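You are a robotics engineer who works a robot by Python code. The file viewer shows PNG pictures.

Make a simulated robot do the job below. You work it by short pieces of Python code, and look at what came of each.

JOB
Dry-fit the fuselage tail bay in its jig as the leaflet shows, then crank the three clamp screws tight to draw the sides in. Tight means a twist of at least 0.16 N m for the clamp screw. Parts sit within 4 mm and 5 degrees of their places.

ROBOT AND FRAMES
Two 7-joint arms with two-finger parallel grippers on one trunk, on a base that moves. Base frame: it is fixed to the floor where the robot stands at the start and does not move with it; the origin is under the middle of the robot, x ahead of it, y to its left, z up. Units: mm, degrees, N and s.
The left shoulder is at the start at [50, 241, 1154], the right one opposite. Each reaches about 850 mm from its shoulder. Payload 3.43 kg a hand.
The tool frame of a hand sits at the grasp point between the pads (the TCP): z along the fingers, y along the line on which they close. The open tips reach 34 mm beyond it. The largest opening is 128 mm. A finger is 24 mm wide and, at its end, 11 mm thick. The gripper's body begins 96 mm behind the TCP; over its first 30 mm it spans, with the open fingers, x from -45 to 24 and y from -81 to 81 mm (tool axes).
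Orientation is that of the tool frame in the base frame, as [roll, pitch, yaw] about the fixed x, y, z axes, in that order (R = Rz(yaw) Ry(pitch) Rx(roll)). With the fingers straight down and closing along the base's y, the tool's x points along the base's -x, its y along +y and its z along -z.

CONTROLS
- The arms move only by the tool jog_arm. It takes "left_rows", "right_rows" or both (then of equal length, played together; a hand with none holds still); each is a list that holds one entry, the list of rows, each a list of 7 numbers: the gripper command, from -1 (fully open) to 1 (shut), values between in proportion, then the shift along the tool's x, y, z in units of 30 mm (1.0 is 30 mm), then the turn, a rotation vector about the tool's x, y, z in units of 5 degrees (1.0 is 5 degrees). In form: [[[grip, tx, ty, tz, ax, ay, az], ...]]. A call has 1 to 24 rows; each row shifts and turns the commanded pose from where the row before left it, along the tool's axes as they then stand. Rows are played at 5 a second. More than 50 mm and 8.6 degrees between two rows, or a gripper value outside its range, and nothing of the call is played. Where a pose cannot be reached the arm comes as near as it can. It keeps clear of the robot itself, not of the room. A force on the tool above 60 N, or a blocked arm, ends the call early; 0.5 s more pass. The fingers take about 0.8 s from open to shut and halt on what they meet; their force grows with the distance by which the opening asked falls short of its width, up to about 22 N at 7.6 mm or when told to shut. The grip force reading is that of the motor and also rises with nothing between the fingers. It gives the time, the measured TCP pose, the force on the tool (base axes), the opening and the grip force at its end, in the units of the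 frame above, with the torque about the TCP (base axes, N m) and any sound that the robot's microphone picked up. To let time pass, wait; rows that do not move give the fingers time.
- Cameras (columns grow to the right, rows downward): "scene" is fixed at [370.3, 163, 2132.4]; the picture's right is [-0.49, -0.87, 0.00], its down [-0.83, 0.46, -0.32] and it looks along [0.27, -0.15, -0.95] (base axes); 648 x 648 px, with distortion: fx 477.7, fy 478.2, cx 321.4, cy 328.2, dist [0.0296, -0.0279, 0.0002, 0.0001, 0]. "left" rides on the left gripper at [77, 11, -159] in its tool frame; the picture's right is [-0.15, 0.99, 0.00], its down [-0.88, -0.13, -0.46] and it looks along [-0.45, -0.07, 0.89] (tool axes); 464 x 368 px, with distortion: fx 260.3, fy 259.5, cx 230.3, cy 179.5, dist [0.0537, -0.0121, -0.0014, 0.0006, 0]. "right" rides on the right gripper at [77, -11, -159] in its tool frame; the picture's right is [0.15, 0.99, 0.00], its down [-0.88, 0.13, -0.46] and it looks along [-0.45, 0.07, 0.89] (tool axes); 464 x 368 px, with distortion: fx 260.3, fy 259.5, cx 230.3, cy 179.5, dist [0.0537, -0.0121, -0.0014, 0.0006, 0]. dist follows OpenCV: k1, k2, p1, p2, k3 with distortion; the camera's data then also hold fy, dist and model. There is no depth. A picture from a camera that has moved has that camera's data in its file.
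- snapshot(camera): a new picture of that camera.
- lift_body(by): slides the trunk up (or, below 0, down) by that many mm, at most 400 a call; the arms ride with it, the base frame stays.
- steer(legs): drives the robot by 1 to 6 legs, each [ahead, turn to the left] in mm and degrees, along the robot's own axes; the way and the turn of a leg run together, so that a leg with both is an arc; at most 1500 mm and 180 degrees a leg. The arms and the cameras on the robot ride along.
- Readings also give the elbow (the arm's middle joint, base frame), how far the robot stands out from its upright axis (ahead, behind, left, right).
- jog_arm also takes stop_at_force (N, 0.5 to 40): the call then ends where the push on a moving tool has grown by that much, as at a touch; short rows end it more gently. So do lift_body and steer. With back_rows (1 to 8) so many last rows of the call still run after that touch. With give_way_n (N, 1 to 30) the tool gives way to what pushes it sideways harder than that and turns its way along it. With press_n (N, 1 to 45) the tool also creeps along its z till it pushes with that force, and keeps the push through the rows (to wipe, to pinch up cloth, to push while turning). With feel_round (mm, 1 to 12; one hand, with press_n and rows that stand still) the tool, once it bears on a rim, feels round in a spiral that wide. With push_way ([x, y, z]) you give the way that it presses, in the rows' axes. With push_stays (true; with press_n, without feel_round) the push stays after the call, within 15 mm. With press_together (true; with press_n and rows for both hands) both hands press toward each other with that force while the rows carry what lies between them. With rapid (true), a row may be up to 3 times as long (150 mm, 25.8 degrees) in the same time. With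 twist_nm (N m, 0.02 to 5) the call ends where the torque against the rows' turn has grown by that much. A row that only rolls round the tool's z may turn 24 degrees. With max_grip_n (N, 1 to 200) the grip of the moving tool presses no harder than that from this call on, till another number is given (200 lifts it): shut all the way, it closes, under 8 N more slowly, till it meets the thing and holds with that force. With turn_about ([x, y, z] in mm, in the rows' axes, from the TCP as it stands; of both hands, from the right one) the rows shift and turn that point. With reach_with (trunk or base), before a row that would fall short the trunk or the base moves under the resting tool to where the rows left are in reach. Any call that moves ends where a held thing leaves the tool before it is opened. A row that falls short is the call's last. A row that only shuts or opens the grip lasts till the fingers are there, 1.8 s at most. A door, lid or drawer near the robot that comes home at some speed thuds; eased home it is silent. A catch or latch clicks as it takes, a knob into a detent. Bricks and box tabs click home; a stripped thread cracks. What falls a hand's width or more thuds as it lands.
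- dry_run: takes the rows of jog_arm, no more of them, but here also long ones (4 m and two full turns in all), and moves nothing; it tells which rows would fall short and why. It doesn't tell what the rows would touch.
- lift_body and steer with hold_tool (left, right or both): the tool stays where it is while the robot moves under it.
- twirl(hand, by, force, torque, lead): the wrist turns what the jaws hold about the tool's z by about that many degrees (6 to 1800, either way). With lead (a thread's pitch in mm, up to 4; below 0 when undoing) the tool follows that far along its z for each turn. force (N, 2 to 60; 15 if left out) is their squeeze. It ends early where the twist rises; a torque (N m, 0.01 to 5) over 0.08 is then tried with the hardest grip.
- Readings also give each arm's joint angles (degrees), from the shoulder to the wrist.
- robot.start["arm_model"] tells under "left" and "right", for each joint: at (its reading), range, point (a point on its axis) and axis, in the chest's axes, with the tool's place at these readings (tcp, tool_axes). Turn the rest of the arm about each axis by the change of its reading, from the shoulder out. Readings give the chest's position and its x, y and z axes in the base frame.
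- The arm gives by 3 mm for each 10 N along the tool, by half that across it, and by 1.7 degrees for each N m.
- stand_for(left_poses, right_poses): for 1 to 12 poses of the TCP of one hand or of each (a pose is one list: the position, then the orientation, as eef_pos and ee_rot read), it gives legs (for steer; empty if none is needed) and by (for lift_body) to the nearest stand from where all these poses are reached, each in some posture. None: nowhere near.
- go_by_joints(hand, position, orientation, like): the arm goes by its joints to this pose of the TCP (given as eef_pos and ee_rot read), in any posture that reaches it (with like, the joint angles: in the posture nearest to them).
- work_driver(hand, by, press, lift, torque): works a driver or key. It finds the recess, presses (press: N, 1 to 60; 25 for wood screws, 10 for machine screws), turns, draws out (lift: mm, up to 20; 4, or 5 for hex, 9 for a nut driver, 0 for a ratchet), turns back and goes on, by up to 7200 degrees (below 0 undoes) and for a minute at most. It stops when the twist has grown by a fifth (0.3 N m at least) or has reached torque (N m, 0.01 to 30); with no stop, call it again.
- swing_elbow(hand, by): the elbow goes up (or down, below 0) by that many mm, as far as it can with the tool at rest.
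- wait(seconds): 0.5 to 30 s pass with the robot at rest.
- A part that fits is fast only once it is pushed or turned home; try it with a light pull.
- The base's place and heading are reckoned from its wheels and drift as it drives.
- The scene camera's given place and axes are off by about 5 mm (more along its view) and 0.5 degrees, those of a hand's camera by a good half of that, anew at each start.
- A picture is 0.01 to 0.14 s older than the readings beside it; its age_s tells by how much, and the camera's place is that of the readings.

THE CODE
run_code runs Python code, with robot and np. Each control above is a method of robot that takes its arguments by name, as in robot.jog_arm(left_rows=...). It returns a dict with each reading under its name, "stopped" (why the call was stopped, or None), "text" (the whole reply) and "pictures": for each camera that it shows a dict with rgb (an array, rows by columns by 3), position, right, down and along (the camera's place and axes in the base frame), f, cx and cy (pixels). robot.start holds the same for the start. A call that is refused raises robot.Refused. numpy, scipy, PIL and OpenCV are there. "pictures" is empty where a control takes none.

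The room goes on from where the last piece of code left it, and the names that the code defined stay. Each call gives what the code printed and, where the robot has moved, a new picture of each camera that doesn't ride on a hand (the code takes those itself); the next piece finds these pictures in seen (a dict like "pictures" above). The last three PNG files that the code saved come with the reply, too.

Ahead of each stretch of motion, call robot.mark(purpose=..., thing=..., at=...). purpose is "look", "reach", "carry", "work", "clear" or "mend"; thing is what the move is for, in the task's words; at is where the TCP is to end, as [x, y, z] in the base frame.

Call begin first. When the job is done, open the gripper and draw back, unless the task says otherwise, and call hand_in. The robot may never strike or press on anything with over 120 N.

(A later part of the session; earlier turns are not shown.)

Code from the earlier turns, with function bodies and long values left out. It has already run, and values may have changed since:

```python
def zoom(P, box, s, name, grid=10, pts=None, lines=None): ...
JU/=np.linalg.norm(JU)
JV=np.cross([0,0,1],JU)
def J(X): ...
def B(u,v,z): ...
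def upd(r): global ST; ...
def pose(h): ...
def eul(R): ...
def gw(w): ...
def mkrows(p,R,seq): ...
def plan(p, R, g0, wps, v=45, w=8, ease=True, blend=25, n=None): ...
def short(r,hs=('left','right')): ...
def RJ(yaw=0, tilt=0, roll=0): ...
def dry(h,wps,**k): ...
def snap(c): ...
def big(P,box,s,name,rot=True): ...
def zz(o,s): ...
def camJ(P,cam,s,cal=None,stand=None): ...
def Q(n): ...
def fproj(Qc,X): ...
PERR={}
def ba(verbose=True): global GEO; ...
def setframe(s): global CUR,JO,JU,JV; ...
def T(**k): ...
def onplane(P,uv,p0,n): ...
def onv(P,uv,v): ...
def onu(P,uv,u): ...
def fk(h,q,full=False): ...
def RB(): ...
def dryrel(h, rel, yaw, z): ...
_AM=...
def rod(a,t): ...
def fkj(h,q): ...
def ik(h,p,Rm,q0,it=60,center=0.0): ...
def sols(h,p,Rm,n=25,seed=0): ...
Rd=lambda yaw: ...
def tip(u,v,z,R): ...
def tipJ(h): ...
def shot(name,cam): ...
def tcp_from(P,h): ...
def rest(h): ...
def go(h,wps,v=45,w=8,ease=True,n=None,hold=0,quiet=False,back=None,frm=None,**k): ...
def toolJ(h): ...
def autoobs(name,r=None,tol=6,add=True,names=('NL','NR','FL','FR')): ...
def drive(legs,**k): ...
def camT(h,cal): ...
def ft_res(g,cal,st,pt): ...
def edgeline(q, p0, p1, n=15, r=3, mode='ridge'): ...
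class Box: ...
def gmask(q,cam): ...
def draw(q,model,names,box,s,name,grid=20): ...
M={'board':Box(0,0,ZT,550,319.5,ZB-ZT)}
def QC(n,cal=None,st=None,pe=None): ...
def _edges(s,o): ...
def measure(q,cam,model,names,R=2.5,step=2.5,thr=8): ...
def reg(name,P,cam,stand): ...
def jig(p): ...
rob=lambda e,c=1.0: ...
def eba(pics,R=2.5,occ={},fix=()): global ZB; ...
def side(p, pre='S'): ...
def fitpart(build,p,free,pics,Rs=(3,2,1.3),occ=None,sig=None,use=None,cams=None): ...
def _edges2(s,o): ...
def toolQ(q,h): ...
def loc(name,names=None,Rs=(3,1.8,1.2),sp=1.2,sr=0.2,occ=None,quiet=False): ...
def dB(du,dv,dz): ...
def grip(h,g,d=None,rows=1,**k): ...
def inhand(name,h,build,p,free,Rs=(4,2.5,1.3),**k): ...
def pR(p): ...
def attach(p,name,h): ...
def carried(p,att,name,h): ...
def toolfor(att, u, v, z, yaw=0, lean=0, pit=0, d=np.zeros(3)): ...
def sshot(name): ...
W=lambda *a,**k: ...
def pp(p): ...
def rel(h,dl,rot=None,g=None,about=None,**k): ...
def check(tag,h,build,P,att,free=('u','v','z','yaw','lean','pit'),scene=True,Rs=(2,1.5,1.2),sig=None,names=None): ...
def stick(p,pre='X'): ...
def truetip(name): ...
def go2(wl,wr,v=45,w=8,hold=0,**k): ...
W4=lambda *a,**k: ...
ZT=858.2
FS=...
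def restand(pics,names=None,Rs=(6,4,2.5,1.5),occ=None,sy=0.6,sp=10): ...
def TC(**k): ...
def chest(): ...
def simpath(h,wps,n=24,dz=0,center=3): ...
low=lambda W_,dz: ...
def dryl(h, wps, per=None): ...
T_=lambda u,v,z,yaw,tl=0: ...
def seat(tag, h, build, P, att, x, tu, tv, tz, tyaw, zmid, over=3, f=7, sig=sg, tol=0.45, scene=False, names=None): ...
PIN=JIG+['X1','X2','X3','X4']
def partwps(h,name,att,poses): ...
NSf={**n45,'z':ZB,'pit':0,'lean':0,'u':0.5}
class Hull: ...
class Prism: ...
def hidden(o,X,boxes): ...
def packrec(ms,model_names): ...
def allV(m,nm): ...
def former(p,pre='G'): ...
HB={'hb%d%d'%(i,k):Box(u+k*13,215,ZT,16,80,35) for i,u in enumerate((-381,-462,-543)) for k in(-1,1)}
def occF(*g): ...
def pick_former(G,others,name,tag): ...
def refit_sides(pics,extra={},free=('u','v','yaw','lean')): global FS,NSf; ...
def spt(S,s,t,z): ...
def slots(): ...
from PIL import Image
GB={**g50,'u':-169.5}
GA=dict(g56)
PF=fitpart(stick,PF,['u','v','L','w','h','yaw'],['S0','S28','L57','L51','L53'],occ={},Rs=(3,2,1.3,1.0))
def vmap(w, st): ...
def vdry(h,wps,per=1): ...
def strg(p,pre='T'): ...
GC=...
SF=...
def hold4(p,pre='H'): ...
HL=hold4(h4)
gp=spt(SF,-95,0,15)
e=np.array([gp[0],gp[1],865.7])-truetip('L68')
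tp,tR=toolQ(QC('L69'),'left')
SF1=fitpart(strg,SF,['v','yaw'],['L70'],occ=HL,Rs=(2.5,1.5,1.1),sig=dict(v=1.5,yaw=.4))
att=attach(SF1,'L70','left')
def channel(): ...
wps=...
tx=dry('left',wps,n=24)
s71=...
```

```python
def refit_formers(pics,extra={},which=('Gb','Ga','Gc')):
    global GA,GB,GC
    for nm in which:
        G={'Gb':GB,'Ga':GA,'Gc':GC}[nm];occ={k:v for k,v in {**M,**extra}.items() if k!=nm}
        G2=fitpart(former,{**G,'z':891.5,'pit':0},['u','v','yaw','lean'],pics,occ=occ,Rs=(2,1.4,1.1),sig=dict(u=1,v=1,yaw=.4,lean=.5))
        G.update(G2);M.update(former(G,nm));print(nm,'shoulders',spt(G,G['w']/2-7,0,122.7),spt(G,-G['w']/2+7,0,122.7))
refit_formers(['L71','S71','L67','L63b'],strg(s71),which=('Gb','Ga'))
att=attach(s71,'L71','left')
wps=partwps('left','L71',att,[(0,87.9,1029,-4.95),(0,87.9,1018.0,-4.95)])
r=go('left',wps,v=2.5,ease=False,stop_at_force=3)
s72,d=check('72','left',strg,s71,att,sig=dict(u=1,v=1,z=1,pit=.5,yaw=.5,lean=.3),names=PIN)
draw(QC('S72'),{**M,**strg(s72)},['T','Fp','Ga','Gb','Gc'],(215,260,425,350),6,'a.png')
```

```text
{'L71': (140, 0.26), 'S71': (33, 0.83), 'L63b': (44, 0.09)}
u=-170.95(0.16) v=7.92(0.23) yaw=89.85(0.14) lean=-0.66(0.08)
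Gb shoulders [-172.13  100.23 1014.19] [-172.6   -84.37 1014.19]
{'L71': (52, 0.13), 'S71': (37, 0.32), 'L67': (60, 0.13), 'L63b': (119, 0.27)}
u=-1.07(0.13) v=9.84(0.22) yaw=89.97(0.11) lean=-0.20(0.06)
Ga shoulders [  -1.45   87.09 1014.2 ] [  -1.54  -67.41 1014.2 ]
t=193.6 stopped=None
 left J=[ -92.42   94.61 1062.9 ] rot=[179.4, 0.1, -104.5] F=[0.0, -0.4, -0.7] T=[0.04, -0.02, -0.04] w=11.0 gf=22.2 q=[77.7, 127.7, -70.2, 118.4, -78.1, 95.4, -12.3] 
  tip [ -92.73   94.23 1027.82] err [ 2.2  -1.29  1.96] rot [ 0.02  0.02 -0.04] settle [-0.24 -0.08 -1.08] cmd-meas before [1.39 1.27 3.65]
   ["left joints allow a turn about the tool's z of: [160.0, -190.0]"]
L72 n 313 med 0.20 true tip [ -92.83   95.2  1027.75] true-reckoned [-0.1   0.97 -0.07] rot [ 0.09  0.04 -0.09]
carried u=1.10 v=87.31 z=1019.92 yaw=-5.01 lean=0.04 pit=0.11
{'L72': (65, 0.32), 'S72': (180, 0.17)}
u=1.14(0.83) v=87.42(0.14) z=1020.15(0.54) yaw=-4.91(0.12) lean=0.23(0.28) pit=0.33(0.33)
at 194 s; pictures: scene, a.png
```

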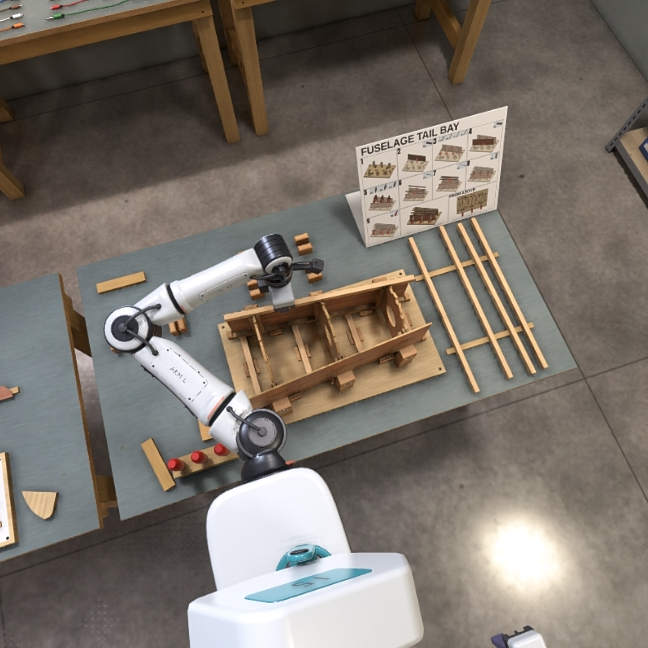

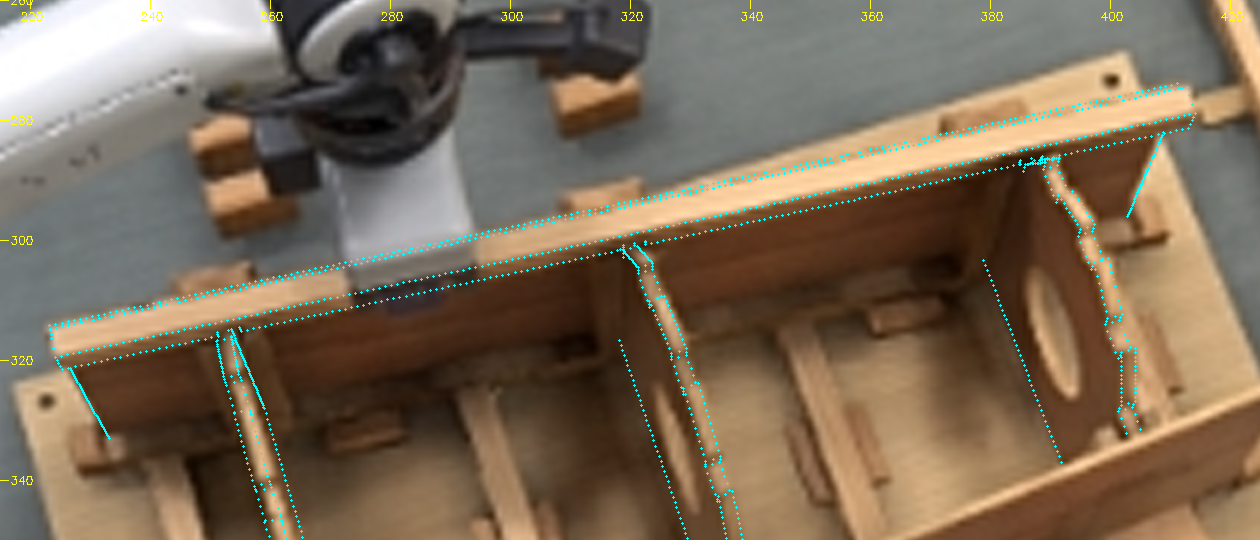

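```python
wps=partwps('left','L72',att,[(-0.8,87.8,1018.8,-4.95)])
r=go('left',wps,n=2,ease=False,stop_at_force=3)
s73,d=check('73','left',strg,s72,att,sig=dict(u=1,v=1,z=1,pit=.5,yaw=.5,lean=.3),names=PIN)
```

```text
t=194.7 stopped=stopped in row 2 (left hand): the force on the tool changed by as much as was asked; the commanded pose now lies on the row's line, as far along as the tool got
 left J=[ -93.12   96.42 1062.1 ] rot=[179.4, 0.2, -104.5] F=[0.0, 0.2, -0.1] T=[0.06, -0.03, 0.02] w=11.0 gf=21.7 q=[77.6, 128.0, -70.3, 118.4, -78.2, 95.3, -12.5] 
  tip [ -94.92   94.92 1027.77] err [-0.14  0.26  1.25] rot [ 0.2  -0.09 -0.12] settle [-1.65 -1.2  -0.33] cmd-meas before [-2.2   1.29 -1.96]
   ["left joints allow a turn about the tool's z of: [160.0, -190.0]", "stopped in row 2 (left hand): the force on the tool changed by as much as was asked; the commanded pose now lies on the row's line, as far along as the tool got"]
L73 n 313 med 0.19 true tip [ -94.41   95.78 1027.47] true-reckoned [ 0.51  0.85 -0.29] rot [ 0.1  -0.02 -0.04]
carried u=-0.49 v=87.87 z=1019.57 yaw=-5.02 lean=0.05 pit=0.16
{'L73': (65, 0.21), 'S73': (184, 0.17)}
u=-0.54(0.83) v=87.96(0.14) z=1019.82(0.55) yaw=-4.91(0.11) lean=0.23(0.28) pit=0.32(0.32)
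at 195 s; pictures: scene
```

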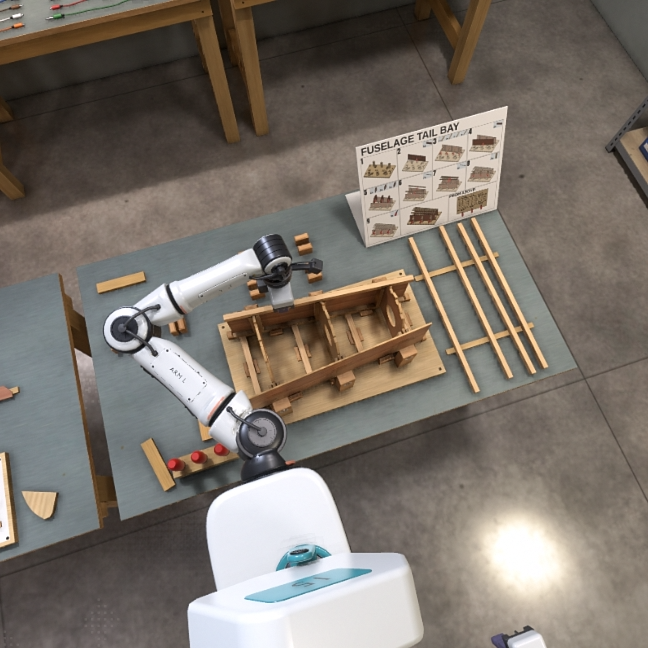

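```python
grip('left',gw(18),rows=2)
shot('L74','left');sshot('S74');loc('L74',names=PIN,occ={**M,**strg({**s73,'z':1011})})
for z0 in (1010,1014):
    s74=fitpart(strg,{**s73,'z':z0,'pit':0,'lean':0},['u','v','z','yaw','pit'],['L74','S74'],Rs=(2,1.5,1.1),sig=dict(u=2,v=1,z=4,pit=1,yaw=.3))
a=draw(QC('S74'),{**M,**strg(s74)},['T','Fp'],(215,260,425,350),6,None);b=zoom(QC('S74'),(215,260,425,350),6,'tmp.jpg')
Image.fromarray(np.vstack([a,b])).save('a.png')
draw(QC('L74'),{**M,**strg(s74)},['T','Fp','Ga','Gb'],(140,0,320,260),4,'b.png')
```

```text
t=195.7 stopped=None
 left J=[ -93.02   96.44 1062.2 ] rot=[179.4, 0.2, -104.5] F=[-0.8, 0.0, 0.1] T=[-0.03, 0.01, -0.01] w=17.9 gf=0.0 q=[77.6, 128.0, -70.3, 118.5, -78.2, 95.3, -12.5] tip [ -93.17   96.09 1028.2 ]
L74 n 308 med 0.20 true tip [ -94.3    95.81 1027.51] true-reckoned [ 0.46  0.91 -0.35] rot [ 0.09 -0.01 -0.04]
{'L74': (82, 0.26), 'S74': (172, 0.2)}
u=-0.20(1.33) v=88.21(0.18) z=1009.98(0.69) yaw=-4.90(0.12) pit=0.38(0.38)
{'L74': (82, 0.24), 'S74': (173, 0.16)}
u=-0.18(1.30) v=88.18(0.17) z=1010.21(0.69) yaw=-4.91(0.12) pit=0.38(0.38)
at 196 s; pictures: scene, a.png, b.png
```

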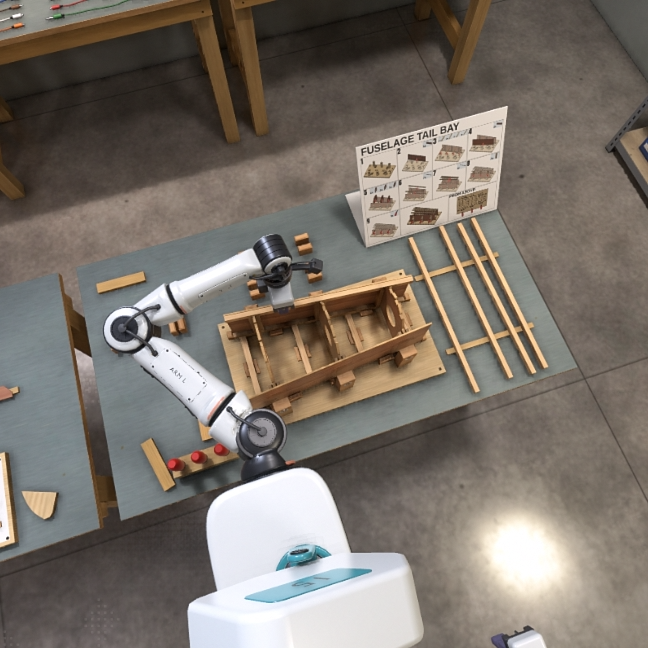

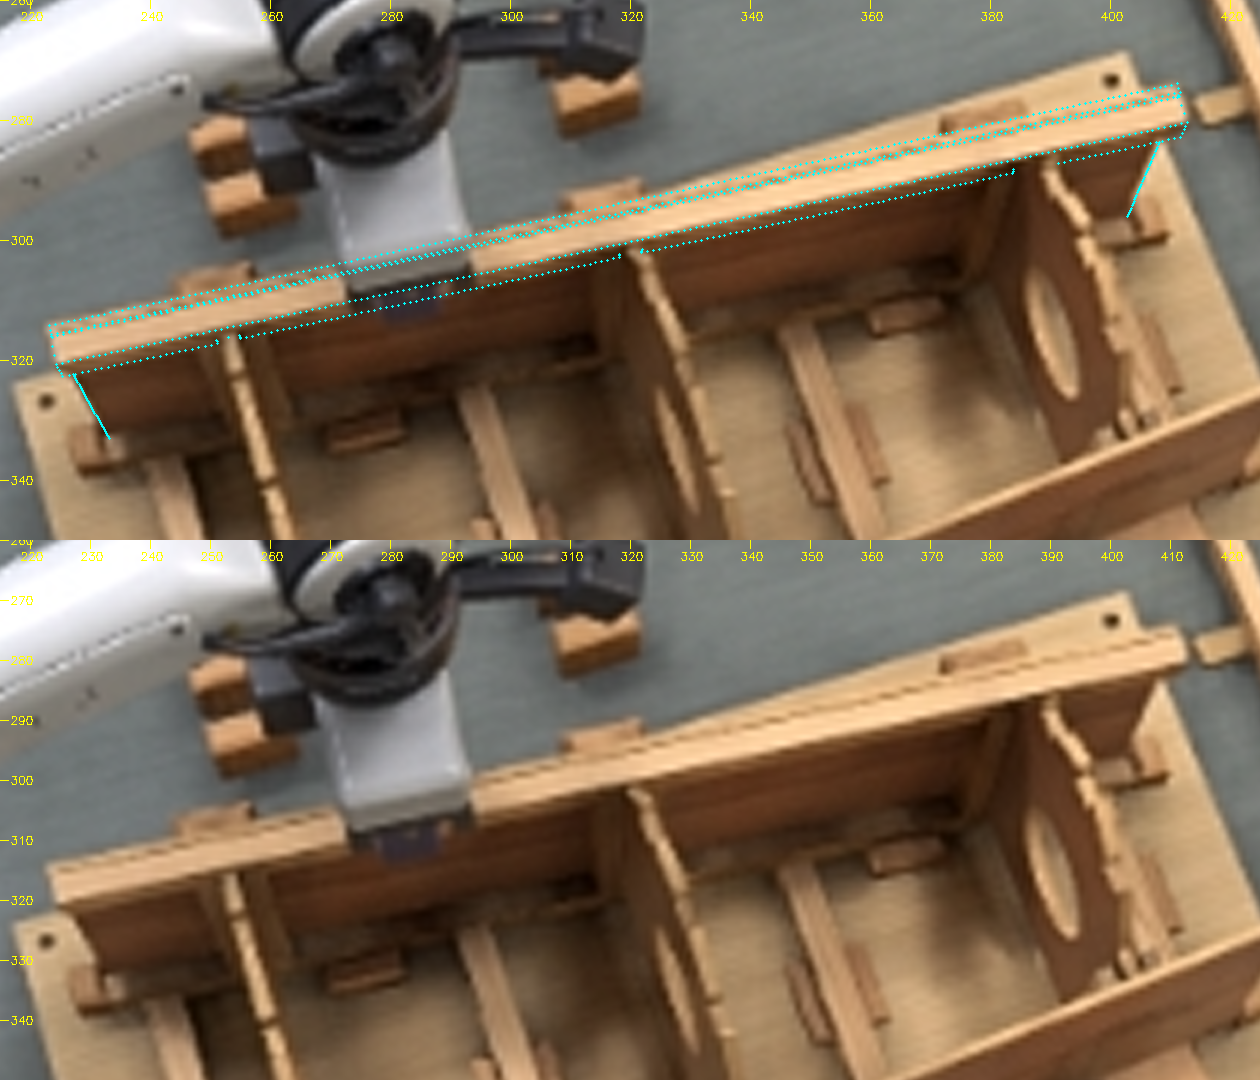

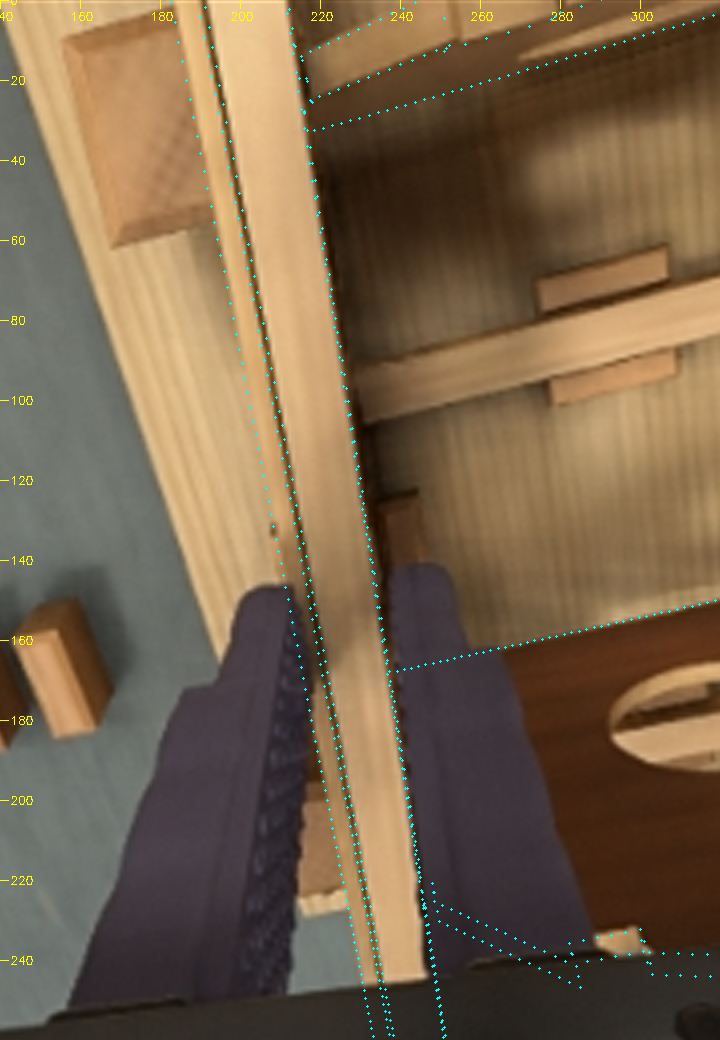

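```python
TF={**s74,'z':1010.1,'pit':0};M.update(strg(TF,'TF'))
PF=fitpart(stick,PF,['u','v','L','w','h','yaw'],['S0','S28','S59','L57','L51','L53','L59','L60','L61','L62'],occ={},Rs=(2,1.3,1.0))
g=spt(PF,PF['L']/2-17,0,0);print(g)
t0=tipJ('left')
for tl in (-25,-35,-45):
    zt=ZT+2+12*np.sin(np.radians(-tl))
    b=[T_(t0[0],t0[1]+3,1045,85),T_(-160,180,1045,140,tl/3),T_(-300,280,990,200,tl*2/3),T_(g[0]+15,g[1]-8,915,269,tl),T_(g[0],g[1],zt,269,tl),T_(g[0]+5,g[1]-8,920,269,tl)]
    print(tl,vdry('left',b,per=4))
```

```text
{'S0': (56, 0.13), 'S28': (56, 0.13), 'S59': (34, 0.23), 'L57': (85, 0.13), 'L51': (44, 0.13), 'L53': (15, 0.25), 'L59': (108, 0.37), 'L60': (84, 0.13), 'L61': (119, 0.25), 'L62': (112, 0.26)}
u=-505.69(0.26) v=372.76(0.23) L=134.27(0.48) w=29.34(0.19) h=11.77(0.37) yaw=-0.89(0.14)
[-455.56  371.98  858.2 ]
-25 every row is in reach
-35 every row is in reach
-45 left hand would fall short: row 11, 12, 13 (row 11: joint 2, 6 at its end (1 is at the shoulder); short by 10.0 mm and 4.0 degrees; another posture of the arm reaches the last pose; with reach_with the robot looks for a place from which the rows are in reach)
at 196 s; pictures: scene
```

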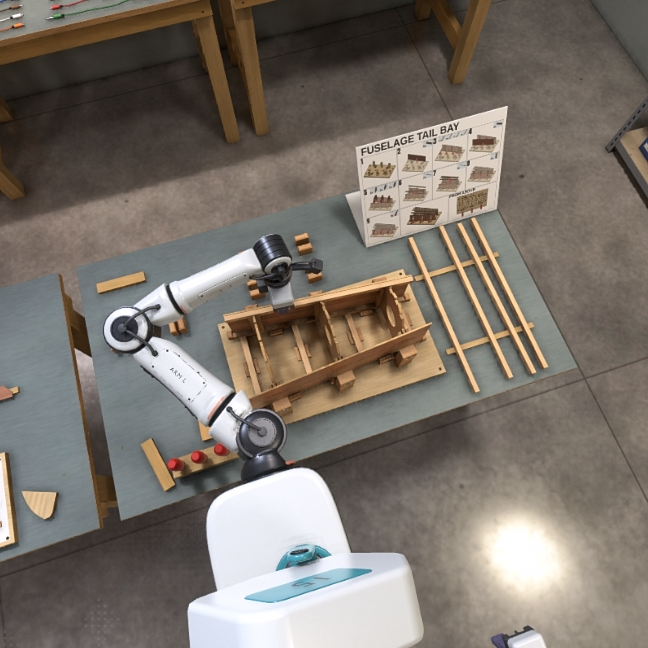

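```python
robot.mark(purpose='reach',thing='far pad (picked up early)',at=list(B(g[0]+17,g[1],896)))
tl=-30
wps=[T_(t0[0],t0[1]+4,1046,85),T_(-160,180,1046,140,tl/3),T_(-300,280,990,200,tl*2/3),T_(g[0]+15,g[1]-10,912,269.1,tl)+(gw(48),)]
tx=dry('left',wps,n=24);print(tx)
if tx.startswith('every'):
    go('left',wps,v=45,w=8.4)
    shot('L75','left');autoobs('L75');loc('L75',names=PIN+list(HB),occ={**M,**HB})
    PF1=fitpart(stick,PF,['u','v','yaw'],['L75'],occ={},Rs=(5,3,2,1.2))
    draw(QC('L75'),{**M,**HB,**stick(PF1)},list(M)+['X']+list(HB),(0,0,464,368),2.5,'a.png')
```

```text
every row is in reach
t=201.2 stopped=None
 left J=[-423.96  364.52  943.8 ] rot=[-179.9, -29.9, 79.4] F=[-0.7, 0.1, 0.3] T=[-0.02, 0.02, 0.01] w=51.1 gf=0.1 q=[108.4, 118.4, -103.7, 36.9, -126.9, 90.0, 100.6] 
  tip [-441.09  363.71  914.93] err [-0.46  1.76  2.89] rot [ 0.15  0.09 -0.11] settle [-0.06 -1.05  0.54] cmd-meas before [-0.15  0.03 -0.09]
   ["left joints allow a turn about the tool's z of: [270.0, -80.0]"]
L75 []
L75 n 262 med 0.26 true tip [-441.89  363.59  914.73] true-reckoned [-0.81 -0.12 -0.2 ] rot [0.01 0.03 0.02]
{'L75': (129, 0.17)}
u=-508.15(0.29) v=370.55(0.08) yaw=-0.83(0.13)
at 201 s; pictures: scene, a.png
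```

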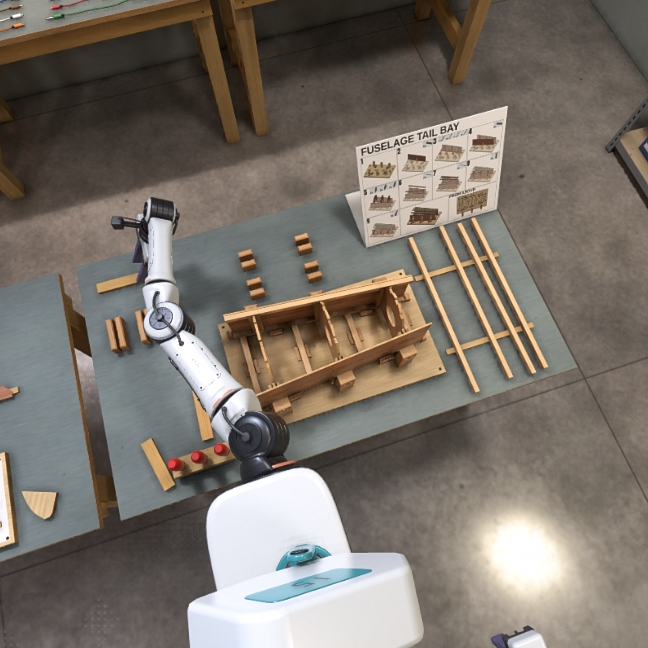

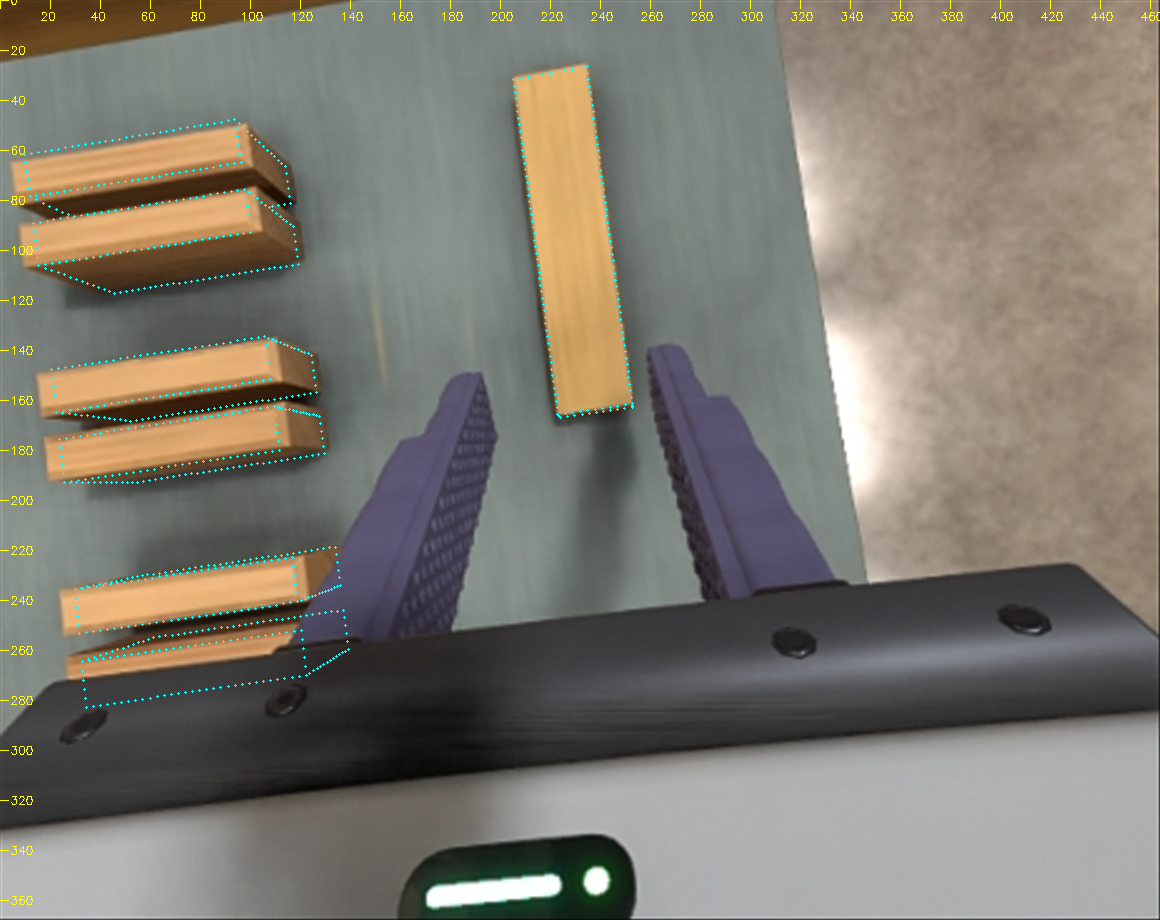

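```python
PERR.pop('L75',None)
PF1=fitpart(stick,PF1,['u','v','yaw','z'],['L75'],occ={},Rs=(3,2,1.2),sig=dict(z=1.5))
g=spt(PF1,PF1['L']/2-17,0,0);zt=g[2]+1.5+6
e=np.array([g[0],g[1],zt])-truetip('L75');print(e)
rel('left',[(e[0]*.7,e[1],e[2]*.6),(e[0],e[1],e[2]+6)],v=16,quiet=True)
shot('L76','left')
PF2=fitpart(stick,PF1,['u','v','yaw','z'],['L76'],occ={},Rs=(4,3,2,1.2),sig=dict(z=1.5))
g=spt(PF2,PF2['L']/2-17,0,0);e=np.array([g[0],g[1],g[2]+7.5])-truetip('L76');print(e,truetip('L76'))
draw(QC('L76'),stick(PF2),['X'],(100,0,364,260),3.5,'a.png')
```

```text
{'L75': (131, 0.07)}
u=-507.00(0.30) v=370.73(0.08) yaw=-0.84(0.12) z=860.14(0.59)
[-15.78   6.27 -47.29]
{'L76': (148, 0.08)}
u=-507.16(0.19) v=371.18(0.07) yaw=-0.80(0.10) z=859.19(0.36)
[-1.16  1.19 -4.84] [-455.87  369.29  871.52]
at 202 s; pictures: scene, a.png
```

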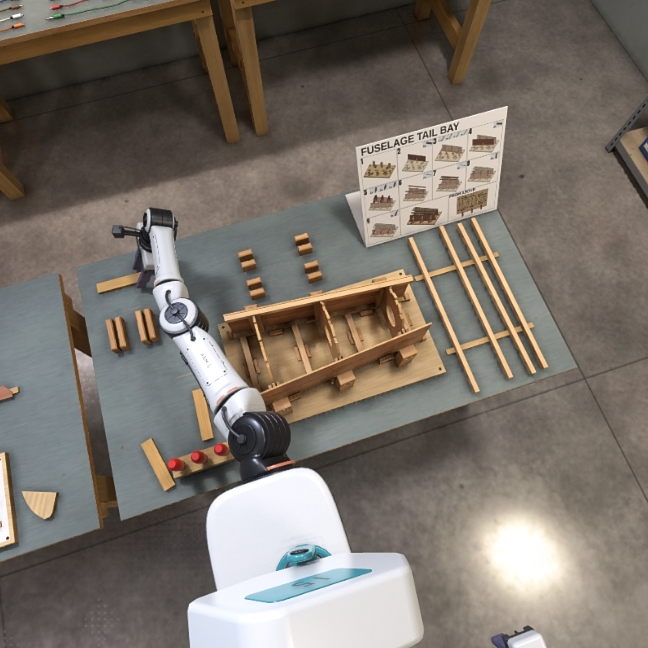

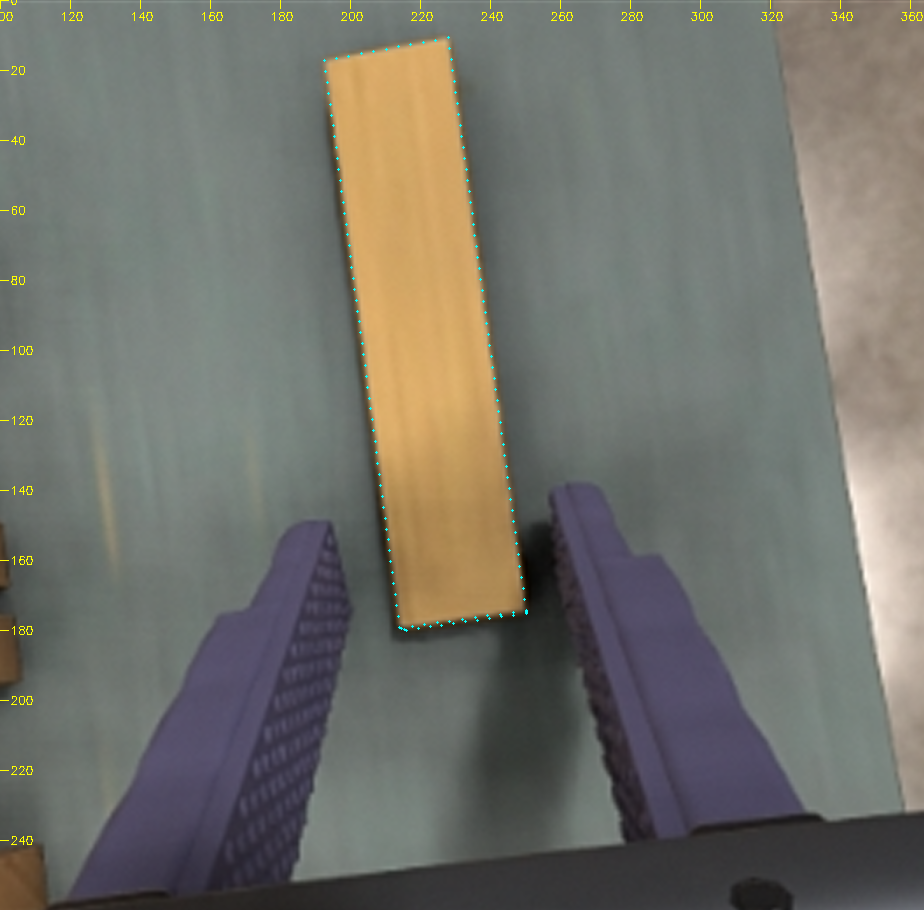

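```python
rel('left',[(-3,1.2,-5.5)],g=gw(42),v=3,ease=False,stop_at_force=3)
grip('left',1.0)
shot('L77','left')
PF3=fitpart(stick,PF2,['u','v','yaw','z','pit'],['L77'],occ={},Rs=(4,3,2,1.2),sig=dict(z=1.5,pit=.5))
attP=attach(PF3,'L77','left');print(attP,truetip('L77'))
draw(QC('L77'),stick(PF3),['X'],(100,0,364,260),3.5,'a.png')
```

```text
t=203.3 stopped=None
 left J=[-440.37  370.51  895.8 ] rot=[-179.8, -29.9, 79.4] F=[0.1, 0.2, 0.3] T=[0.02, 0.0, 0.0] w=42.2 gf=0.0 q=[122.4, 113.4, -118.0, 19.4, -126.7, 80.2, 94.4] 
  tip [-458.01  370.43  865.14] err [ 0.88 -0.05 -0.89] rot [0.04 0.   0.03] settle [-0.59 -0.25 -1.24] cmd-meas before [-0.97  0.64  2.1 ]
   ["left joints allow a turn about the tool's z of: [270.0, -80.0]"]
t=204.5 stopped=None
 left J=[-440.19  370.64  896.1 ] rot=[-179.8, -29.9, 79.4] F=[-0.1, -0.4, 0.6] T=[-0.01, 0.03, 0.02] w=29.0 gf=21.9 q=[122.3, 113.5, -118.0, 19.5, -126.7, 80.2, 94.5] tip [-457.14  370.85  866.63]
Traceback (most recent call last):
  File "code134", line 4, in <module>
    PF3=fitpart(stick,PF2,['u','v','yaw','z','pit'],['L77'],occ={},Rs=(4,3,2,1.2),sig=dict(z=1.5,pit=.5))
  File "code33", line 26, in fitpart
    S=least_squares(res,[p[k] for k in free],max_nfev=10);p.update(zip(free,S.x))
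                         ~^^^
KeyError: 'pit'
at 205 s; pictures: scene
```

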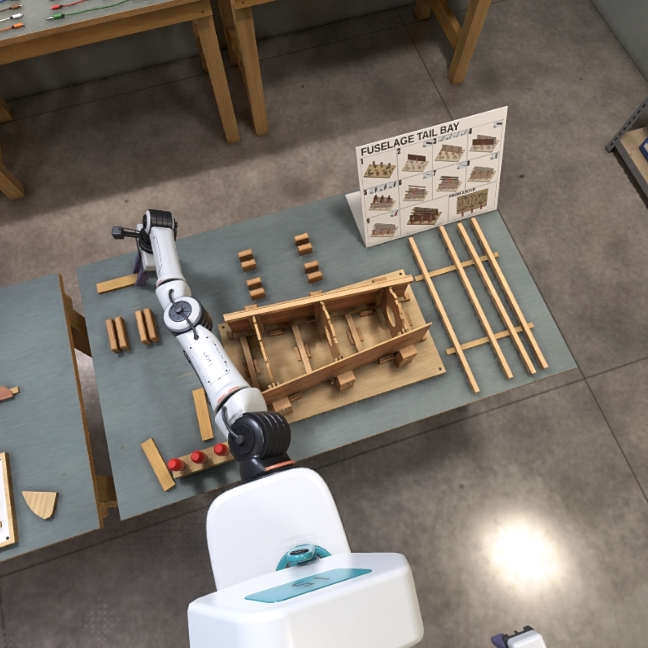

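```python
PF3=fitpart(stick,{**PF2,'pit':0,'lean':0},['u','v','yaw','z','pit'],['L77'],occ={},Rs=(4,3,2,1.2),sig=dict(z=1.5,pit=.5))
attP=attach(PF3,'L77','left');print(attP,truetip('L77'))
t0=tipJ('left');ub,vb,hb=RB()
for end in [T_(ub+330,vb+430,1115,270,-15),T_(ub+330,vb+430,1115,250,-15),T_(ub+350,vb+450,1115,270,0)]:
    wps=[T_(t0[0]+4,t0[1]-6,915,269,-30),T_(-290,280,985,269,-20),T_(-100,215,1045,269,-15),T_(30,170,1105,265,-15),end]
    print(dry('left',wps,n=24))
simpath('left',wps)
```

```text
{'L77': (118, 0.08)}
u=-506.41(0.24) v=371.41(0.09) yaw=-1.14(0.14) z=858.84(0.59) pit=0.11(0.41)
(array([38.72, -0.04, 64.12]), array([[-0.87,  0.  ,  0.5 ],
       [-0.  ,  1.  , -0.  ],
       [-0.5 , -0.  , -0.87]])) [-457.81  370.6   865.45]
left hand would fall short: row 23, 24 (row 23: joint 2, 7 at its end (1 is at the shoulder); short by 18.0 mm and 1.0 degrees; another posture of the arm reaches the last pose; with reach_with the robot looks for a place from which the rows are in reach)
every row is in reach
left hand would fall short: row 24 (row 24: joint 2, 7 at its end (1 is at the shoulder); short by 16.0 mm and 1.0 degrees; another posture of the arm reaches the last pose; with reach_with the robot looks for a place from which the rows are in reach)
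2 [ 100.  123. -100.   49. -120.   93.  107.] 0.0 elbow [-363.   55. 1194.]
5 [  92.  127.  -92.   71. -111.  102.  122.] 0.0 elbow [-385.   44. 1216.]
8 [  84.  124.  -83.   83. -100.  106.  136.] 0.0 elbow [-371.   52. 1242.]
11 [ 74. 116. -72.  86. -92. 109. 149.] 0.0 elbow [-327.   70. 1263.]
14 [ 58. 105. -49.  83. -89. 114. 158.] 0.0 elbow [-263.   87. 1269.]
17 [ -6. 109.   8.  73. -78. 111. 160.] 0.0 elbow [-185.   75. 1324.]
20 [  1. 132. -15.  94. -49.  84. 171.] 0.0 elbow [-201.   16. 1428.]
23 [  1. 147. -18. 105. -33.  68. 172.] 10.5 elbow [-199.  -43. 1481.]
at 205 s; pictures: scene
```

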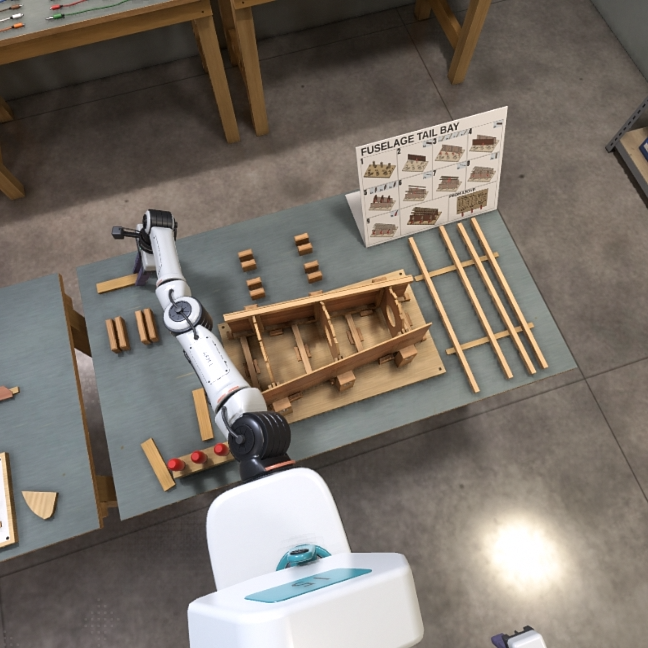

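```python
def vsol(h,w,st,n=20):
    c,CA=chest();p,R=vmap(w,st)
    return sols(h,CA@(p-c),CA@R.as_matrix(),n=n)
def show(h,w,st,k=3):
    print('   ',[(int(m),q.round().astype(int).tolist()) for m,q,e in vsol(h,w,st)[:k]])
for st in [(20,-750,90,0),(20,-750,90,-150)]:
    print(st)
    for u in(-170,0,170):
        print(' pad',u);show('left',T_(u,-88+u*.0875,995,5,60),st)
    for u in(-170,170):
        for yw,tl in((5,90),(185,-90)):
            print(' screw',u,yw);show('left',T_(u+12,-215+u*.0875,951,yw,tl),st)
```

```text
(20, -750, 90, 0)
 pad -170
    [(34, [75, 42, -89, 110, 16, -73, 86]), (34, [33, 23, -35, 110, -2, -78, 43]), (5, [97, 38, -117, 110, -158, 67, -76])]
 pad 0
    [(30, [69, 11, -81, 90, 10, -84, 82]), (19, [99, 6, -118, 90, -145, 72, -69]), (10, [35, -10, -37, 90, 154, 78, -139])]
 pad 170
    []
 screw -170 5
    [(26, [-6, 25, -39, 118, 110, 51, -98]), (26, [-7, 24, -38, 118, -70, -49, 81]), (26, [26, 42, -78, 118, -58, -79, 97])]
 screw -170 185
    [(26, [1, 31, -49, 118, 113, 59, 86]), (26, [-9, 21, -35, 118, -71, -46, -100]), (26, [29, 42, -82, 118, -56, -81, -81])]
 screw 170 5
    [(0, [40, -23, -89, 56, -50, -87, 99]), (0, [40, -23, -89, 55, 130, 87, -81])]
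 screw 170 185
    [(0, [40, -23, -90, 56, -50, -87, -81]), (0, [40, -23, -90, 56, 130, 87, 99])]
(20, -750, 90, -150)
 pad -170
    [(29, [83, 41, -71, 112, 33, -85, 69]), (28, [111, 42, -105, 112, -136, 71, -94]), (16, [52, 18, -29, 112, 8, -98, 35])]
 pad 0
    [(34, [107, 12, -100, 91, 46, -80, 92]), (32, [114, 10, -108, 91, -129, 75, -83]), (17, [73, 5, -60, 92, 12, -97, 62])]
 pad 170
    [(0, [98, -23, -89, 48, 38, -79, 80]), (0, [101, -23, -95, 48, -136, 77, -98])]
 screw -170 5
    [(5, [11, 28, -41, 139, 137, 70, -125]), (5, [1, 15, -31, 139, -43, -59, 42]), (5, [40, 44, -71, 139, -37, -89, 77])]
 screw -170 185
    [(5, [7, 24, -38, 139, 137, 67, 51]), (5, [13, 30, -43, 139, -42, -72, -123]), (0, [-15, -23, -14, 139, -22, -35, 172])]
 screw 170 5
    [(0, [48, -22, -78, 77, -47, -94, 76]), (0, [45, -23, -76, 77, 130, 92, -106])]
 screw 170 185
    [(0, [49, -22, -79, 77, -46, -94, -104]), (0, [45, -23, -76, 77, 130, 92, 74])]
at 205 s; pictures: none, as the robot has not moved
```

```python
def vik(h,w,st,seeds):
    c,CA=chest();p,R=vmap(w,st);rg=_AM[h][5];best=(-99,None,None)
    for q0 in seeds:
        q,e,pts=ik(h,CA@(p-c),CA@R.as_matrix(),q0,it=45,center=12)
        m=np.minimum(q-rg[:,0],rg[:,1]-q);m[6]=99;m[3]=min(m[3],q[3]-20)
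        wr=pts[5];cl=np.hypot(max(wr[0]-165,0),max(abs(wr[1])-190,0))
        sc=min(m.min(),(cl-75)/3) if e<1 else -e
        if sc>best[0]: best=(sc,q,wr)
    return best
sd_f=[[100,10,-110,90,-140,70,-80],[40,10,-70,90,130,70,-100]];sd_d=[[115,50,-100,90,-70,95,-60]]
tasks=[('pad1',T_(-170,-103,995,5,60),sd_f),('pad3',T_(170,-73,995,5,60),sd_f),('pad3up',T_(170,-73,1105,5,60),sd_f),
 ('s1',T_(-156,-250,951,5,90),sd_f),('s3',T_(181,-170,951,5,90),sd_f),
 ('pk2',T_(-370,-117,866,180,-30),sd_d),('sc3',T_(-441,-187,960,0,0),sd_d),('sc1up',T_(-328,-187,1060,0,0),sd_d)]
res=[]
for hd in(90,75,60):
  for ub in(-100,-30,40,110):
    for vb in(-720,-780,-840):
      for dz in(0,-100):
        st=(ub,vb,hd,dz);sc=[]
        for n,w,sd in tasks:
            sc.append(vik('left',w,st,sd)[0])
            if sc[-1]<-5: break
        res.append((min(sc),st,np.round(sc)))
for r in sorted(res,key=lambda r:-r[0])[:12]: print(r)
```

```text
(np.float64(2.692416046179048), (-30, -840, 60, 0), array([ 3., 27., 32.,  3., 19., 43., 24., 11.]))
(np.float64(-1.8305551476339006), (-100, -840, 60, -100), array([19.,  7., -2.,  7., 10., 46., 10.,  6.]))
(np.float64(-3.683020253300256), (-30, -840, 60, -100), array([17., 32., 31.,  3., 21., 48., -4.,  2.]))
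(np.float64(-4.385114238264398), (-100, -840, 60, 0), array([ 7., -4.,  7.,  7., -1., 44., 25., 14.]))
(np.float64(-4.93149184098084), (-30, -780, 75, -100), array([20., 10.,  8., -5.,  6., 47., 15.,  9.]))
(np.float64(-4.931815449305702), (-30, -780, 75, 0), array([ 6.,  8., 10., -5.,  2., 46., 27., 18.]))
(np.float64(-5.437393103407582), (40, -780, 75, 0), array([ 1., 22., 25., -5.]))
(np.float64(-5.438190887432927), (40, -780, 75, -100), array([18., 24., 24., -5.]))
(np.float64(-7.7087050920383655), (40, -720, 60, -100), array([-8.]))
(np.float64(-7.786963321190138), (40, -780, 60, 0), array([-8.]))
(np.float64(-8.302207593725555), (-30, -840, 75, 0), array([ 9., -8.]))
(np.float64(-8.803238630121658), (110, -720, 75, 0), array([-9.]))
at 205 s; pictures: none, as the robot has not moved
```

```python
t0=tipJ('left')
wpsP=[T_(t0[0]+4,t0[1]-6,905,269,-30),T_(-330,310,960,215,-22),T_(-190,280,985,150,-15),T_(-50,255,1010,90,-15),T_(60,190,1080,50,-15),T_(90,100,1118,25,-15),T_(ub+350,vb+450,1120,0,-15)]
p,R=pose('left');seq=plan(p,R,1,wpsP,v=45,w=8.4);print(len(seq))
print(dry('left',wpsP,n=24))
simpath('left',wpsP)
```

```text
45
left hand would fall short: row 23, 24 (row 23: the arm is stretched; short by 90.0 mm and 4.0 degrees; no clear posture reaches the last pose from here; it does with the base 200.0 mm ahead and 0.0 to the left; with reach_with the robot looks for a place from which the rows are in reach)
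2 [  92.  137.  -97.   79. -115.   85.   91.] 0.0 elbow [-427.   11. 1215.]
5 [  87.  143.  -90.   98. -104.   77.   56.] 0.0 elbow [-452.  -15. 1237.]
8 [ 87. 137. -86.  96. -90.  77.  12.] 0.0 elbow [-428.   10. 1238.]
11 [ 87. 122. -81.  85. -81.  83. -31.] 0.0 elbow [-360.   58. 1235.]
14 [ 83.  97. -61.  73. -82. 105. -62.] 0.0 elbow [-235.   93. 1236.]
17 [ 89.  74. -59.  83. -80. 112. -56.] 0.0 elbow [-114.   76. 1232.]
20 [ 98.  33. -71.  54. -85. 105. -56.] 0.0 elbow [  53.  -67. 1268.]
22 [100.   9. -75.  32. -87.  99. -64.] 70.0 elbow [  87. -188. 1284.]
23 [ 110.  -23.  -81.    2.  -90.   99. -122.] 359.9 elbow [  43. -357. 1323.]
at 205 s; pictures: scene
```

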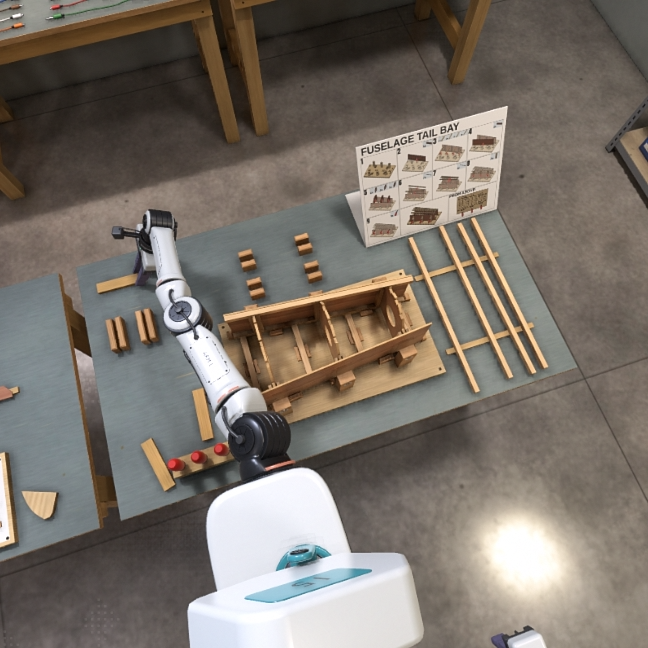

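```python
ub,vb,hb=RB()
wpsP=[T_(t0[0]+4,t0[1]-6,900,269,-30),T_(-350,320,950,222,-22),T_(-220,285,985,160,-15),T_(-70,255,1010,100,-15),T_(50,190,1080,55,-15),T_(85,100,1118,28,-15),T_(ub+350,vb+450,1120,0,-15)]
p,R=pose('left');seq=plan(p,R,1,wpsP,v=45,w=8.4);print(len(seq))
tx=dry('left',wpsP,n=24);print(tx)
# lowest point of the pad along the way
for pp_,RR,_ in seq[::3]:
    tR=np.array([JU,JV,[0,0,1]])@RR.as_matrix();c=J(pp_)+tR@attP[0];far=c+tR@attP[1]@[-67,0,0]
    print(J(pp_+34*RR.apply([0,0,1])).round(),far.round())
```

```text
34
every row is in reach
[-454.  367.  891.] [-570.  369.  884.]
[-404.  344.  924.] [-509.  390.  910.]
[-348.  320.  950.] [-423.  405.  928.]
[-296.  307.  965.] [-327.  415.  936.]
[-243.  292.  979.] [-227.  402.  945.]
[-185.  279.  991.] [-123.  370.  954.]
[-122.  266. 1001.] [-27. 323. 965.]
[ -59.  249. 1016.] [ 51. 260. 980.]
[   9.  213. 1055.] [ 112.  176. 1019.]
[  62.  159. 1093.] [ 141.   82. 1057.]
[  84.   70. 1119.] [ 123.  -33. 1082.]
[  83.  -11. 1120.] [  83. -121. 1084.]
at 205 s; pictures: scene
```

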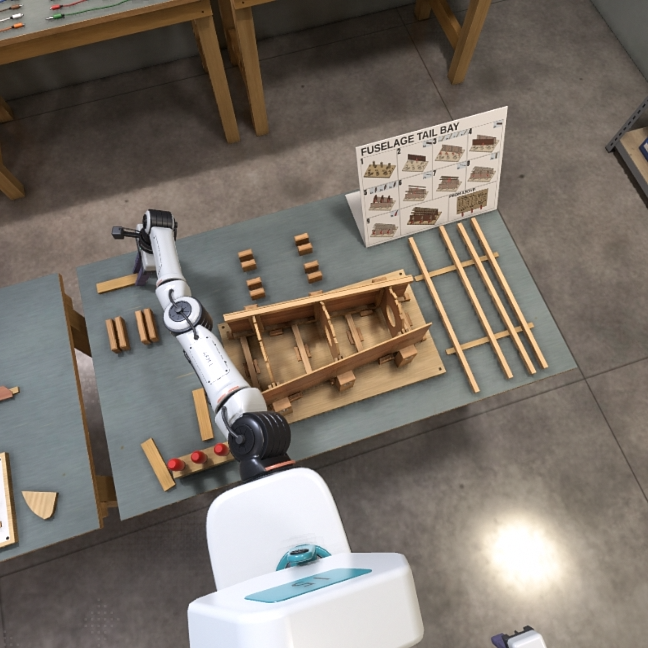

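```python
wpsP=[T_(t0[0]+4,t0[1]-6,900,269,-30),T_(-350,320,950,222,-22),T_(-220,285,985,160,-15),T_(-75,255,1015,100,-15),T_(35,200,1088,55,-15),T_(72,110,1128,28,-15),T_(ub+345,vb+450,1128,0,-15)]
tx=dry('left',wpsP,n=24);print(tx)
if tx.startswith('every'):
    robot.mark(purpose='carry',thing='far pad (kept in the hand till its step)',at=list(wpsP[-1][0]))
    r=go('left',wpsP,v=45,w=8.3)
    shot('L78','left');loc('L78',names=PIN)
    p78=carried(PF3,attP,'L78','left')
    draw(QC('L78'),{**M,**stick(p78)},list(M)+['X'],(0,0,464,368),2.5,'a.png')
```

```text
every row is in reach
t=213.4 stopped=None
 left J=[  75.62   -1.64 1160.  ] rot=[-179.9, -15.0, 170.5] F=[-0.2, -0.1, -0.9] T=[-0.03, 0.02, -0.03] w=29.0 gf=21.8 q=[10.4, 100.8, 8.9, 97.5, -61.2, 104.4, -76.1] 
  tip [  76.77  -11.23 1126.16] err [-1.1  -0.02 -1.84] rot [-0.14 -0.02  0.04] settle [ 1.07 -0.81 -0.99] cmd-meas before [-1.09 -0.1   0.59]
   ["left joints allow a turn about the tool's z of: [100.0, -280.0]"]
L78 n 536 med 0.18 true tip [  76.3   -10.39 1126.23] true-reckoned [-0.47  0.84  0.08] rot [ 0.06  0.07 -0.07]
at 213 s; pictures: scene, a.png
```

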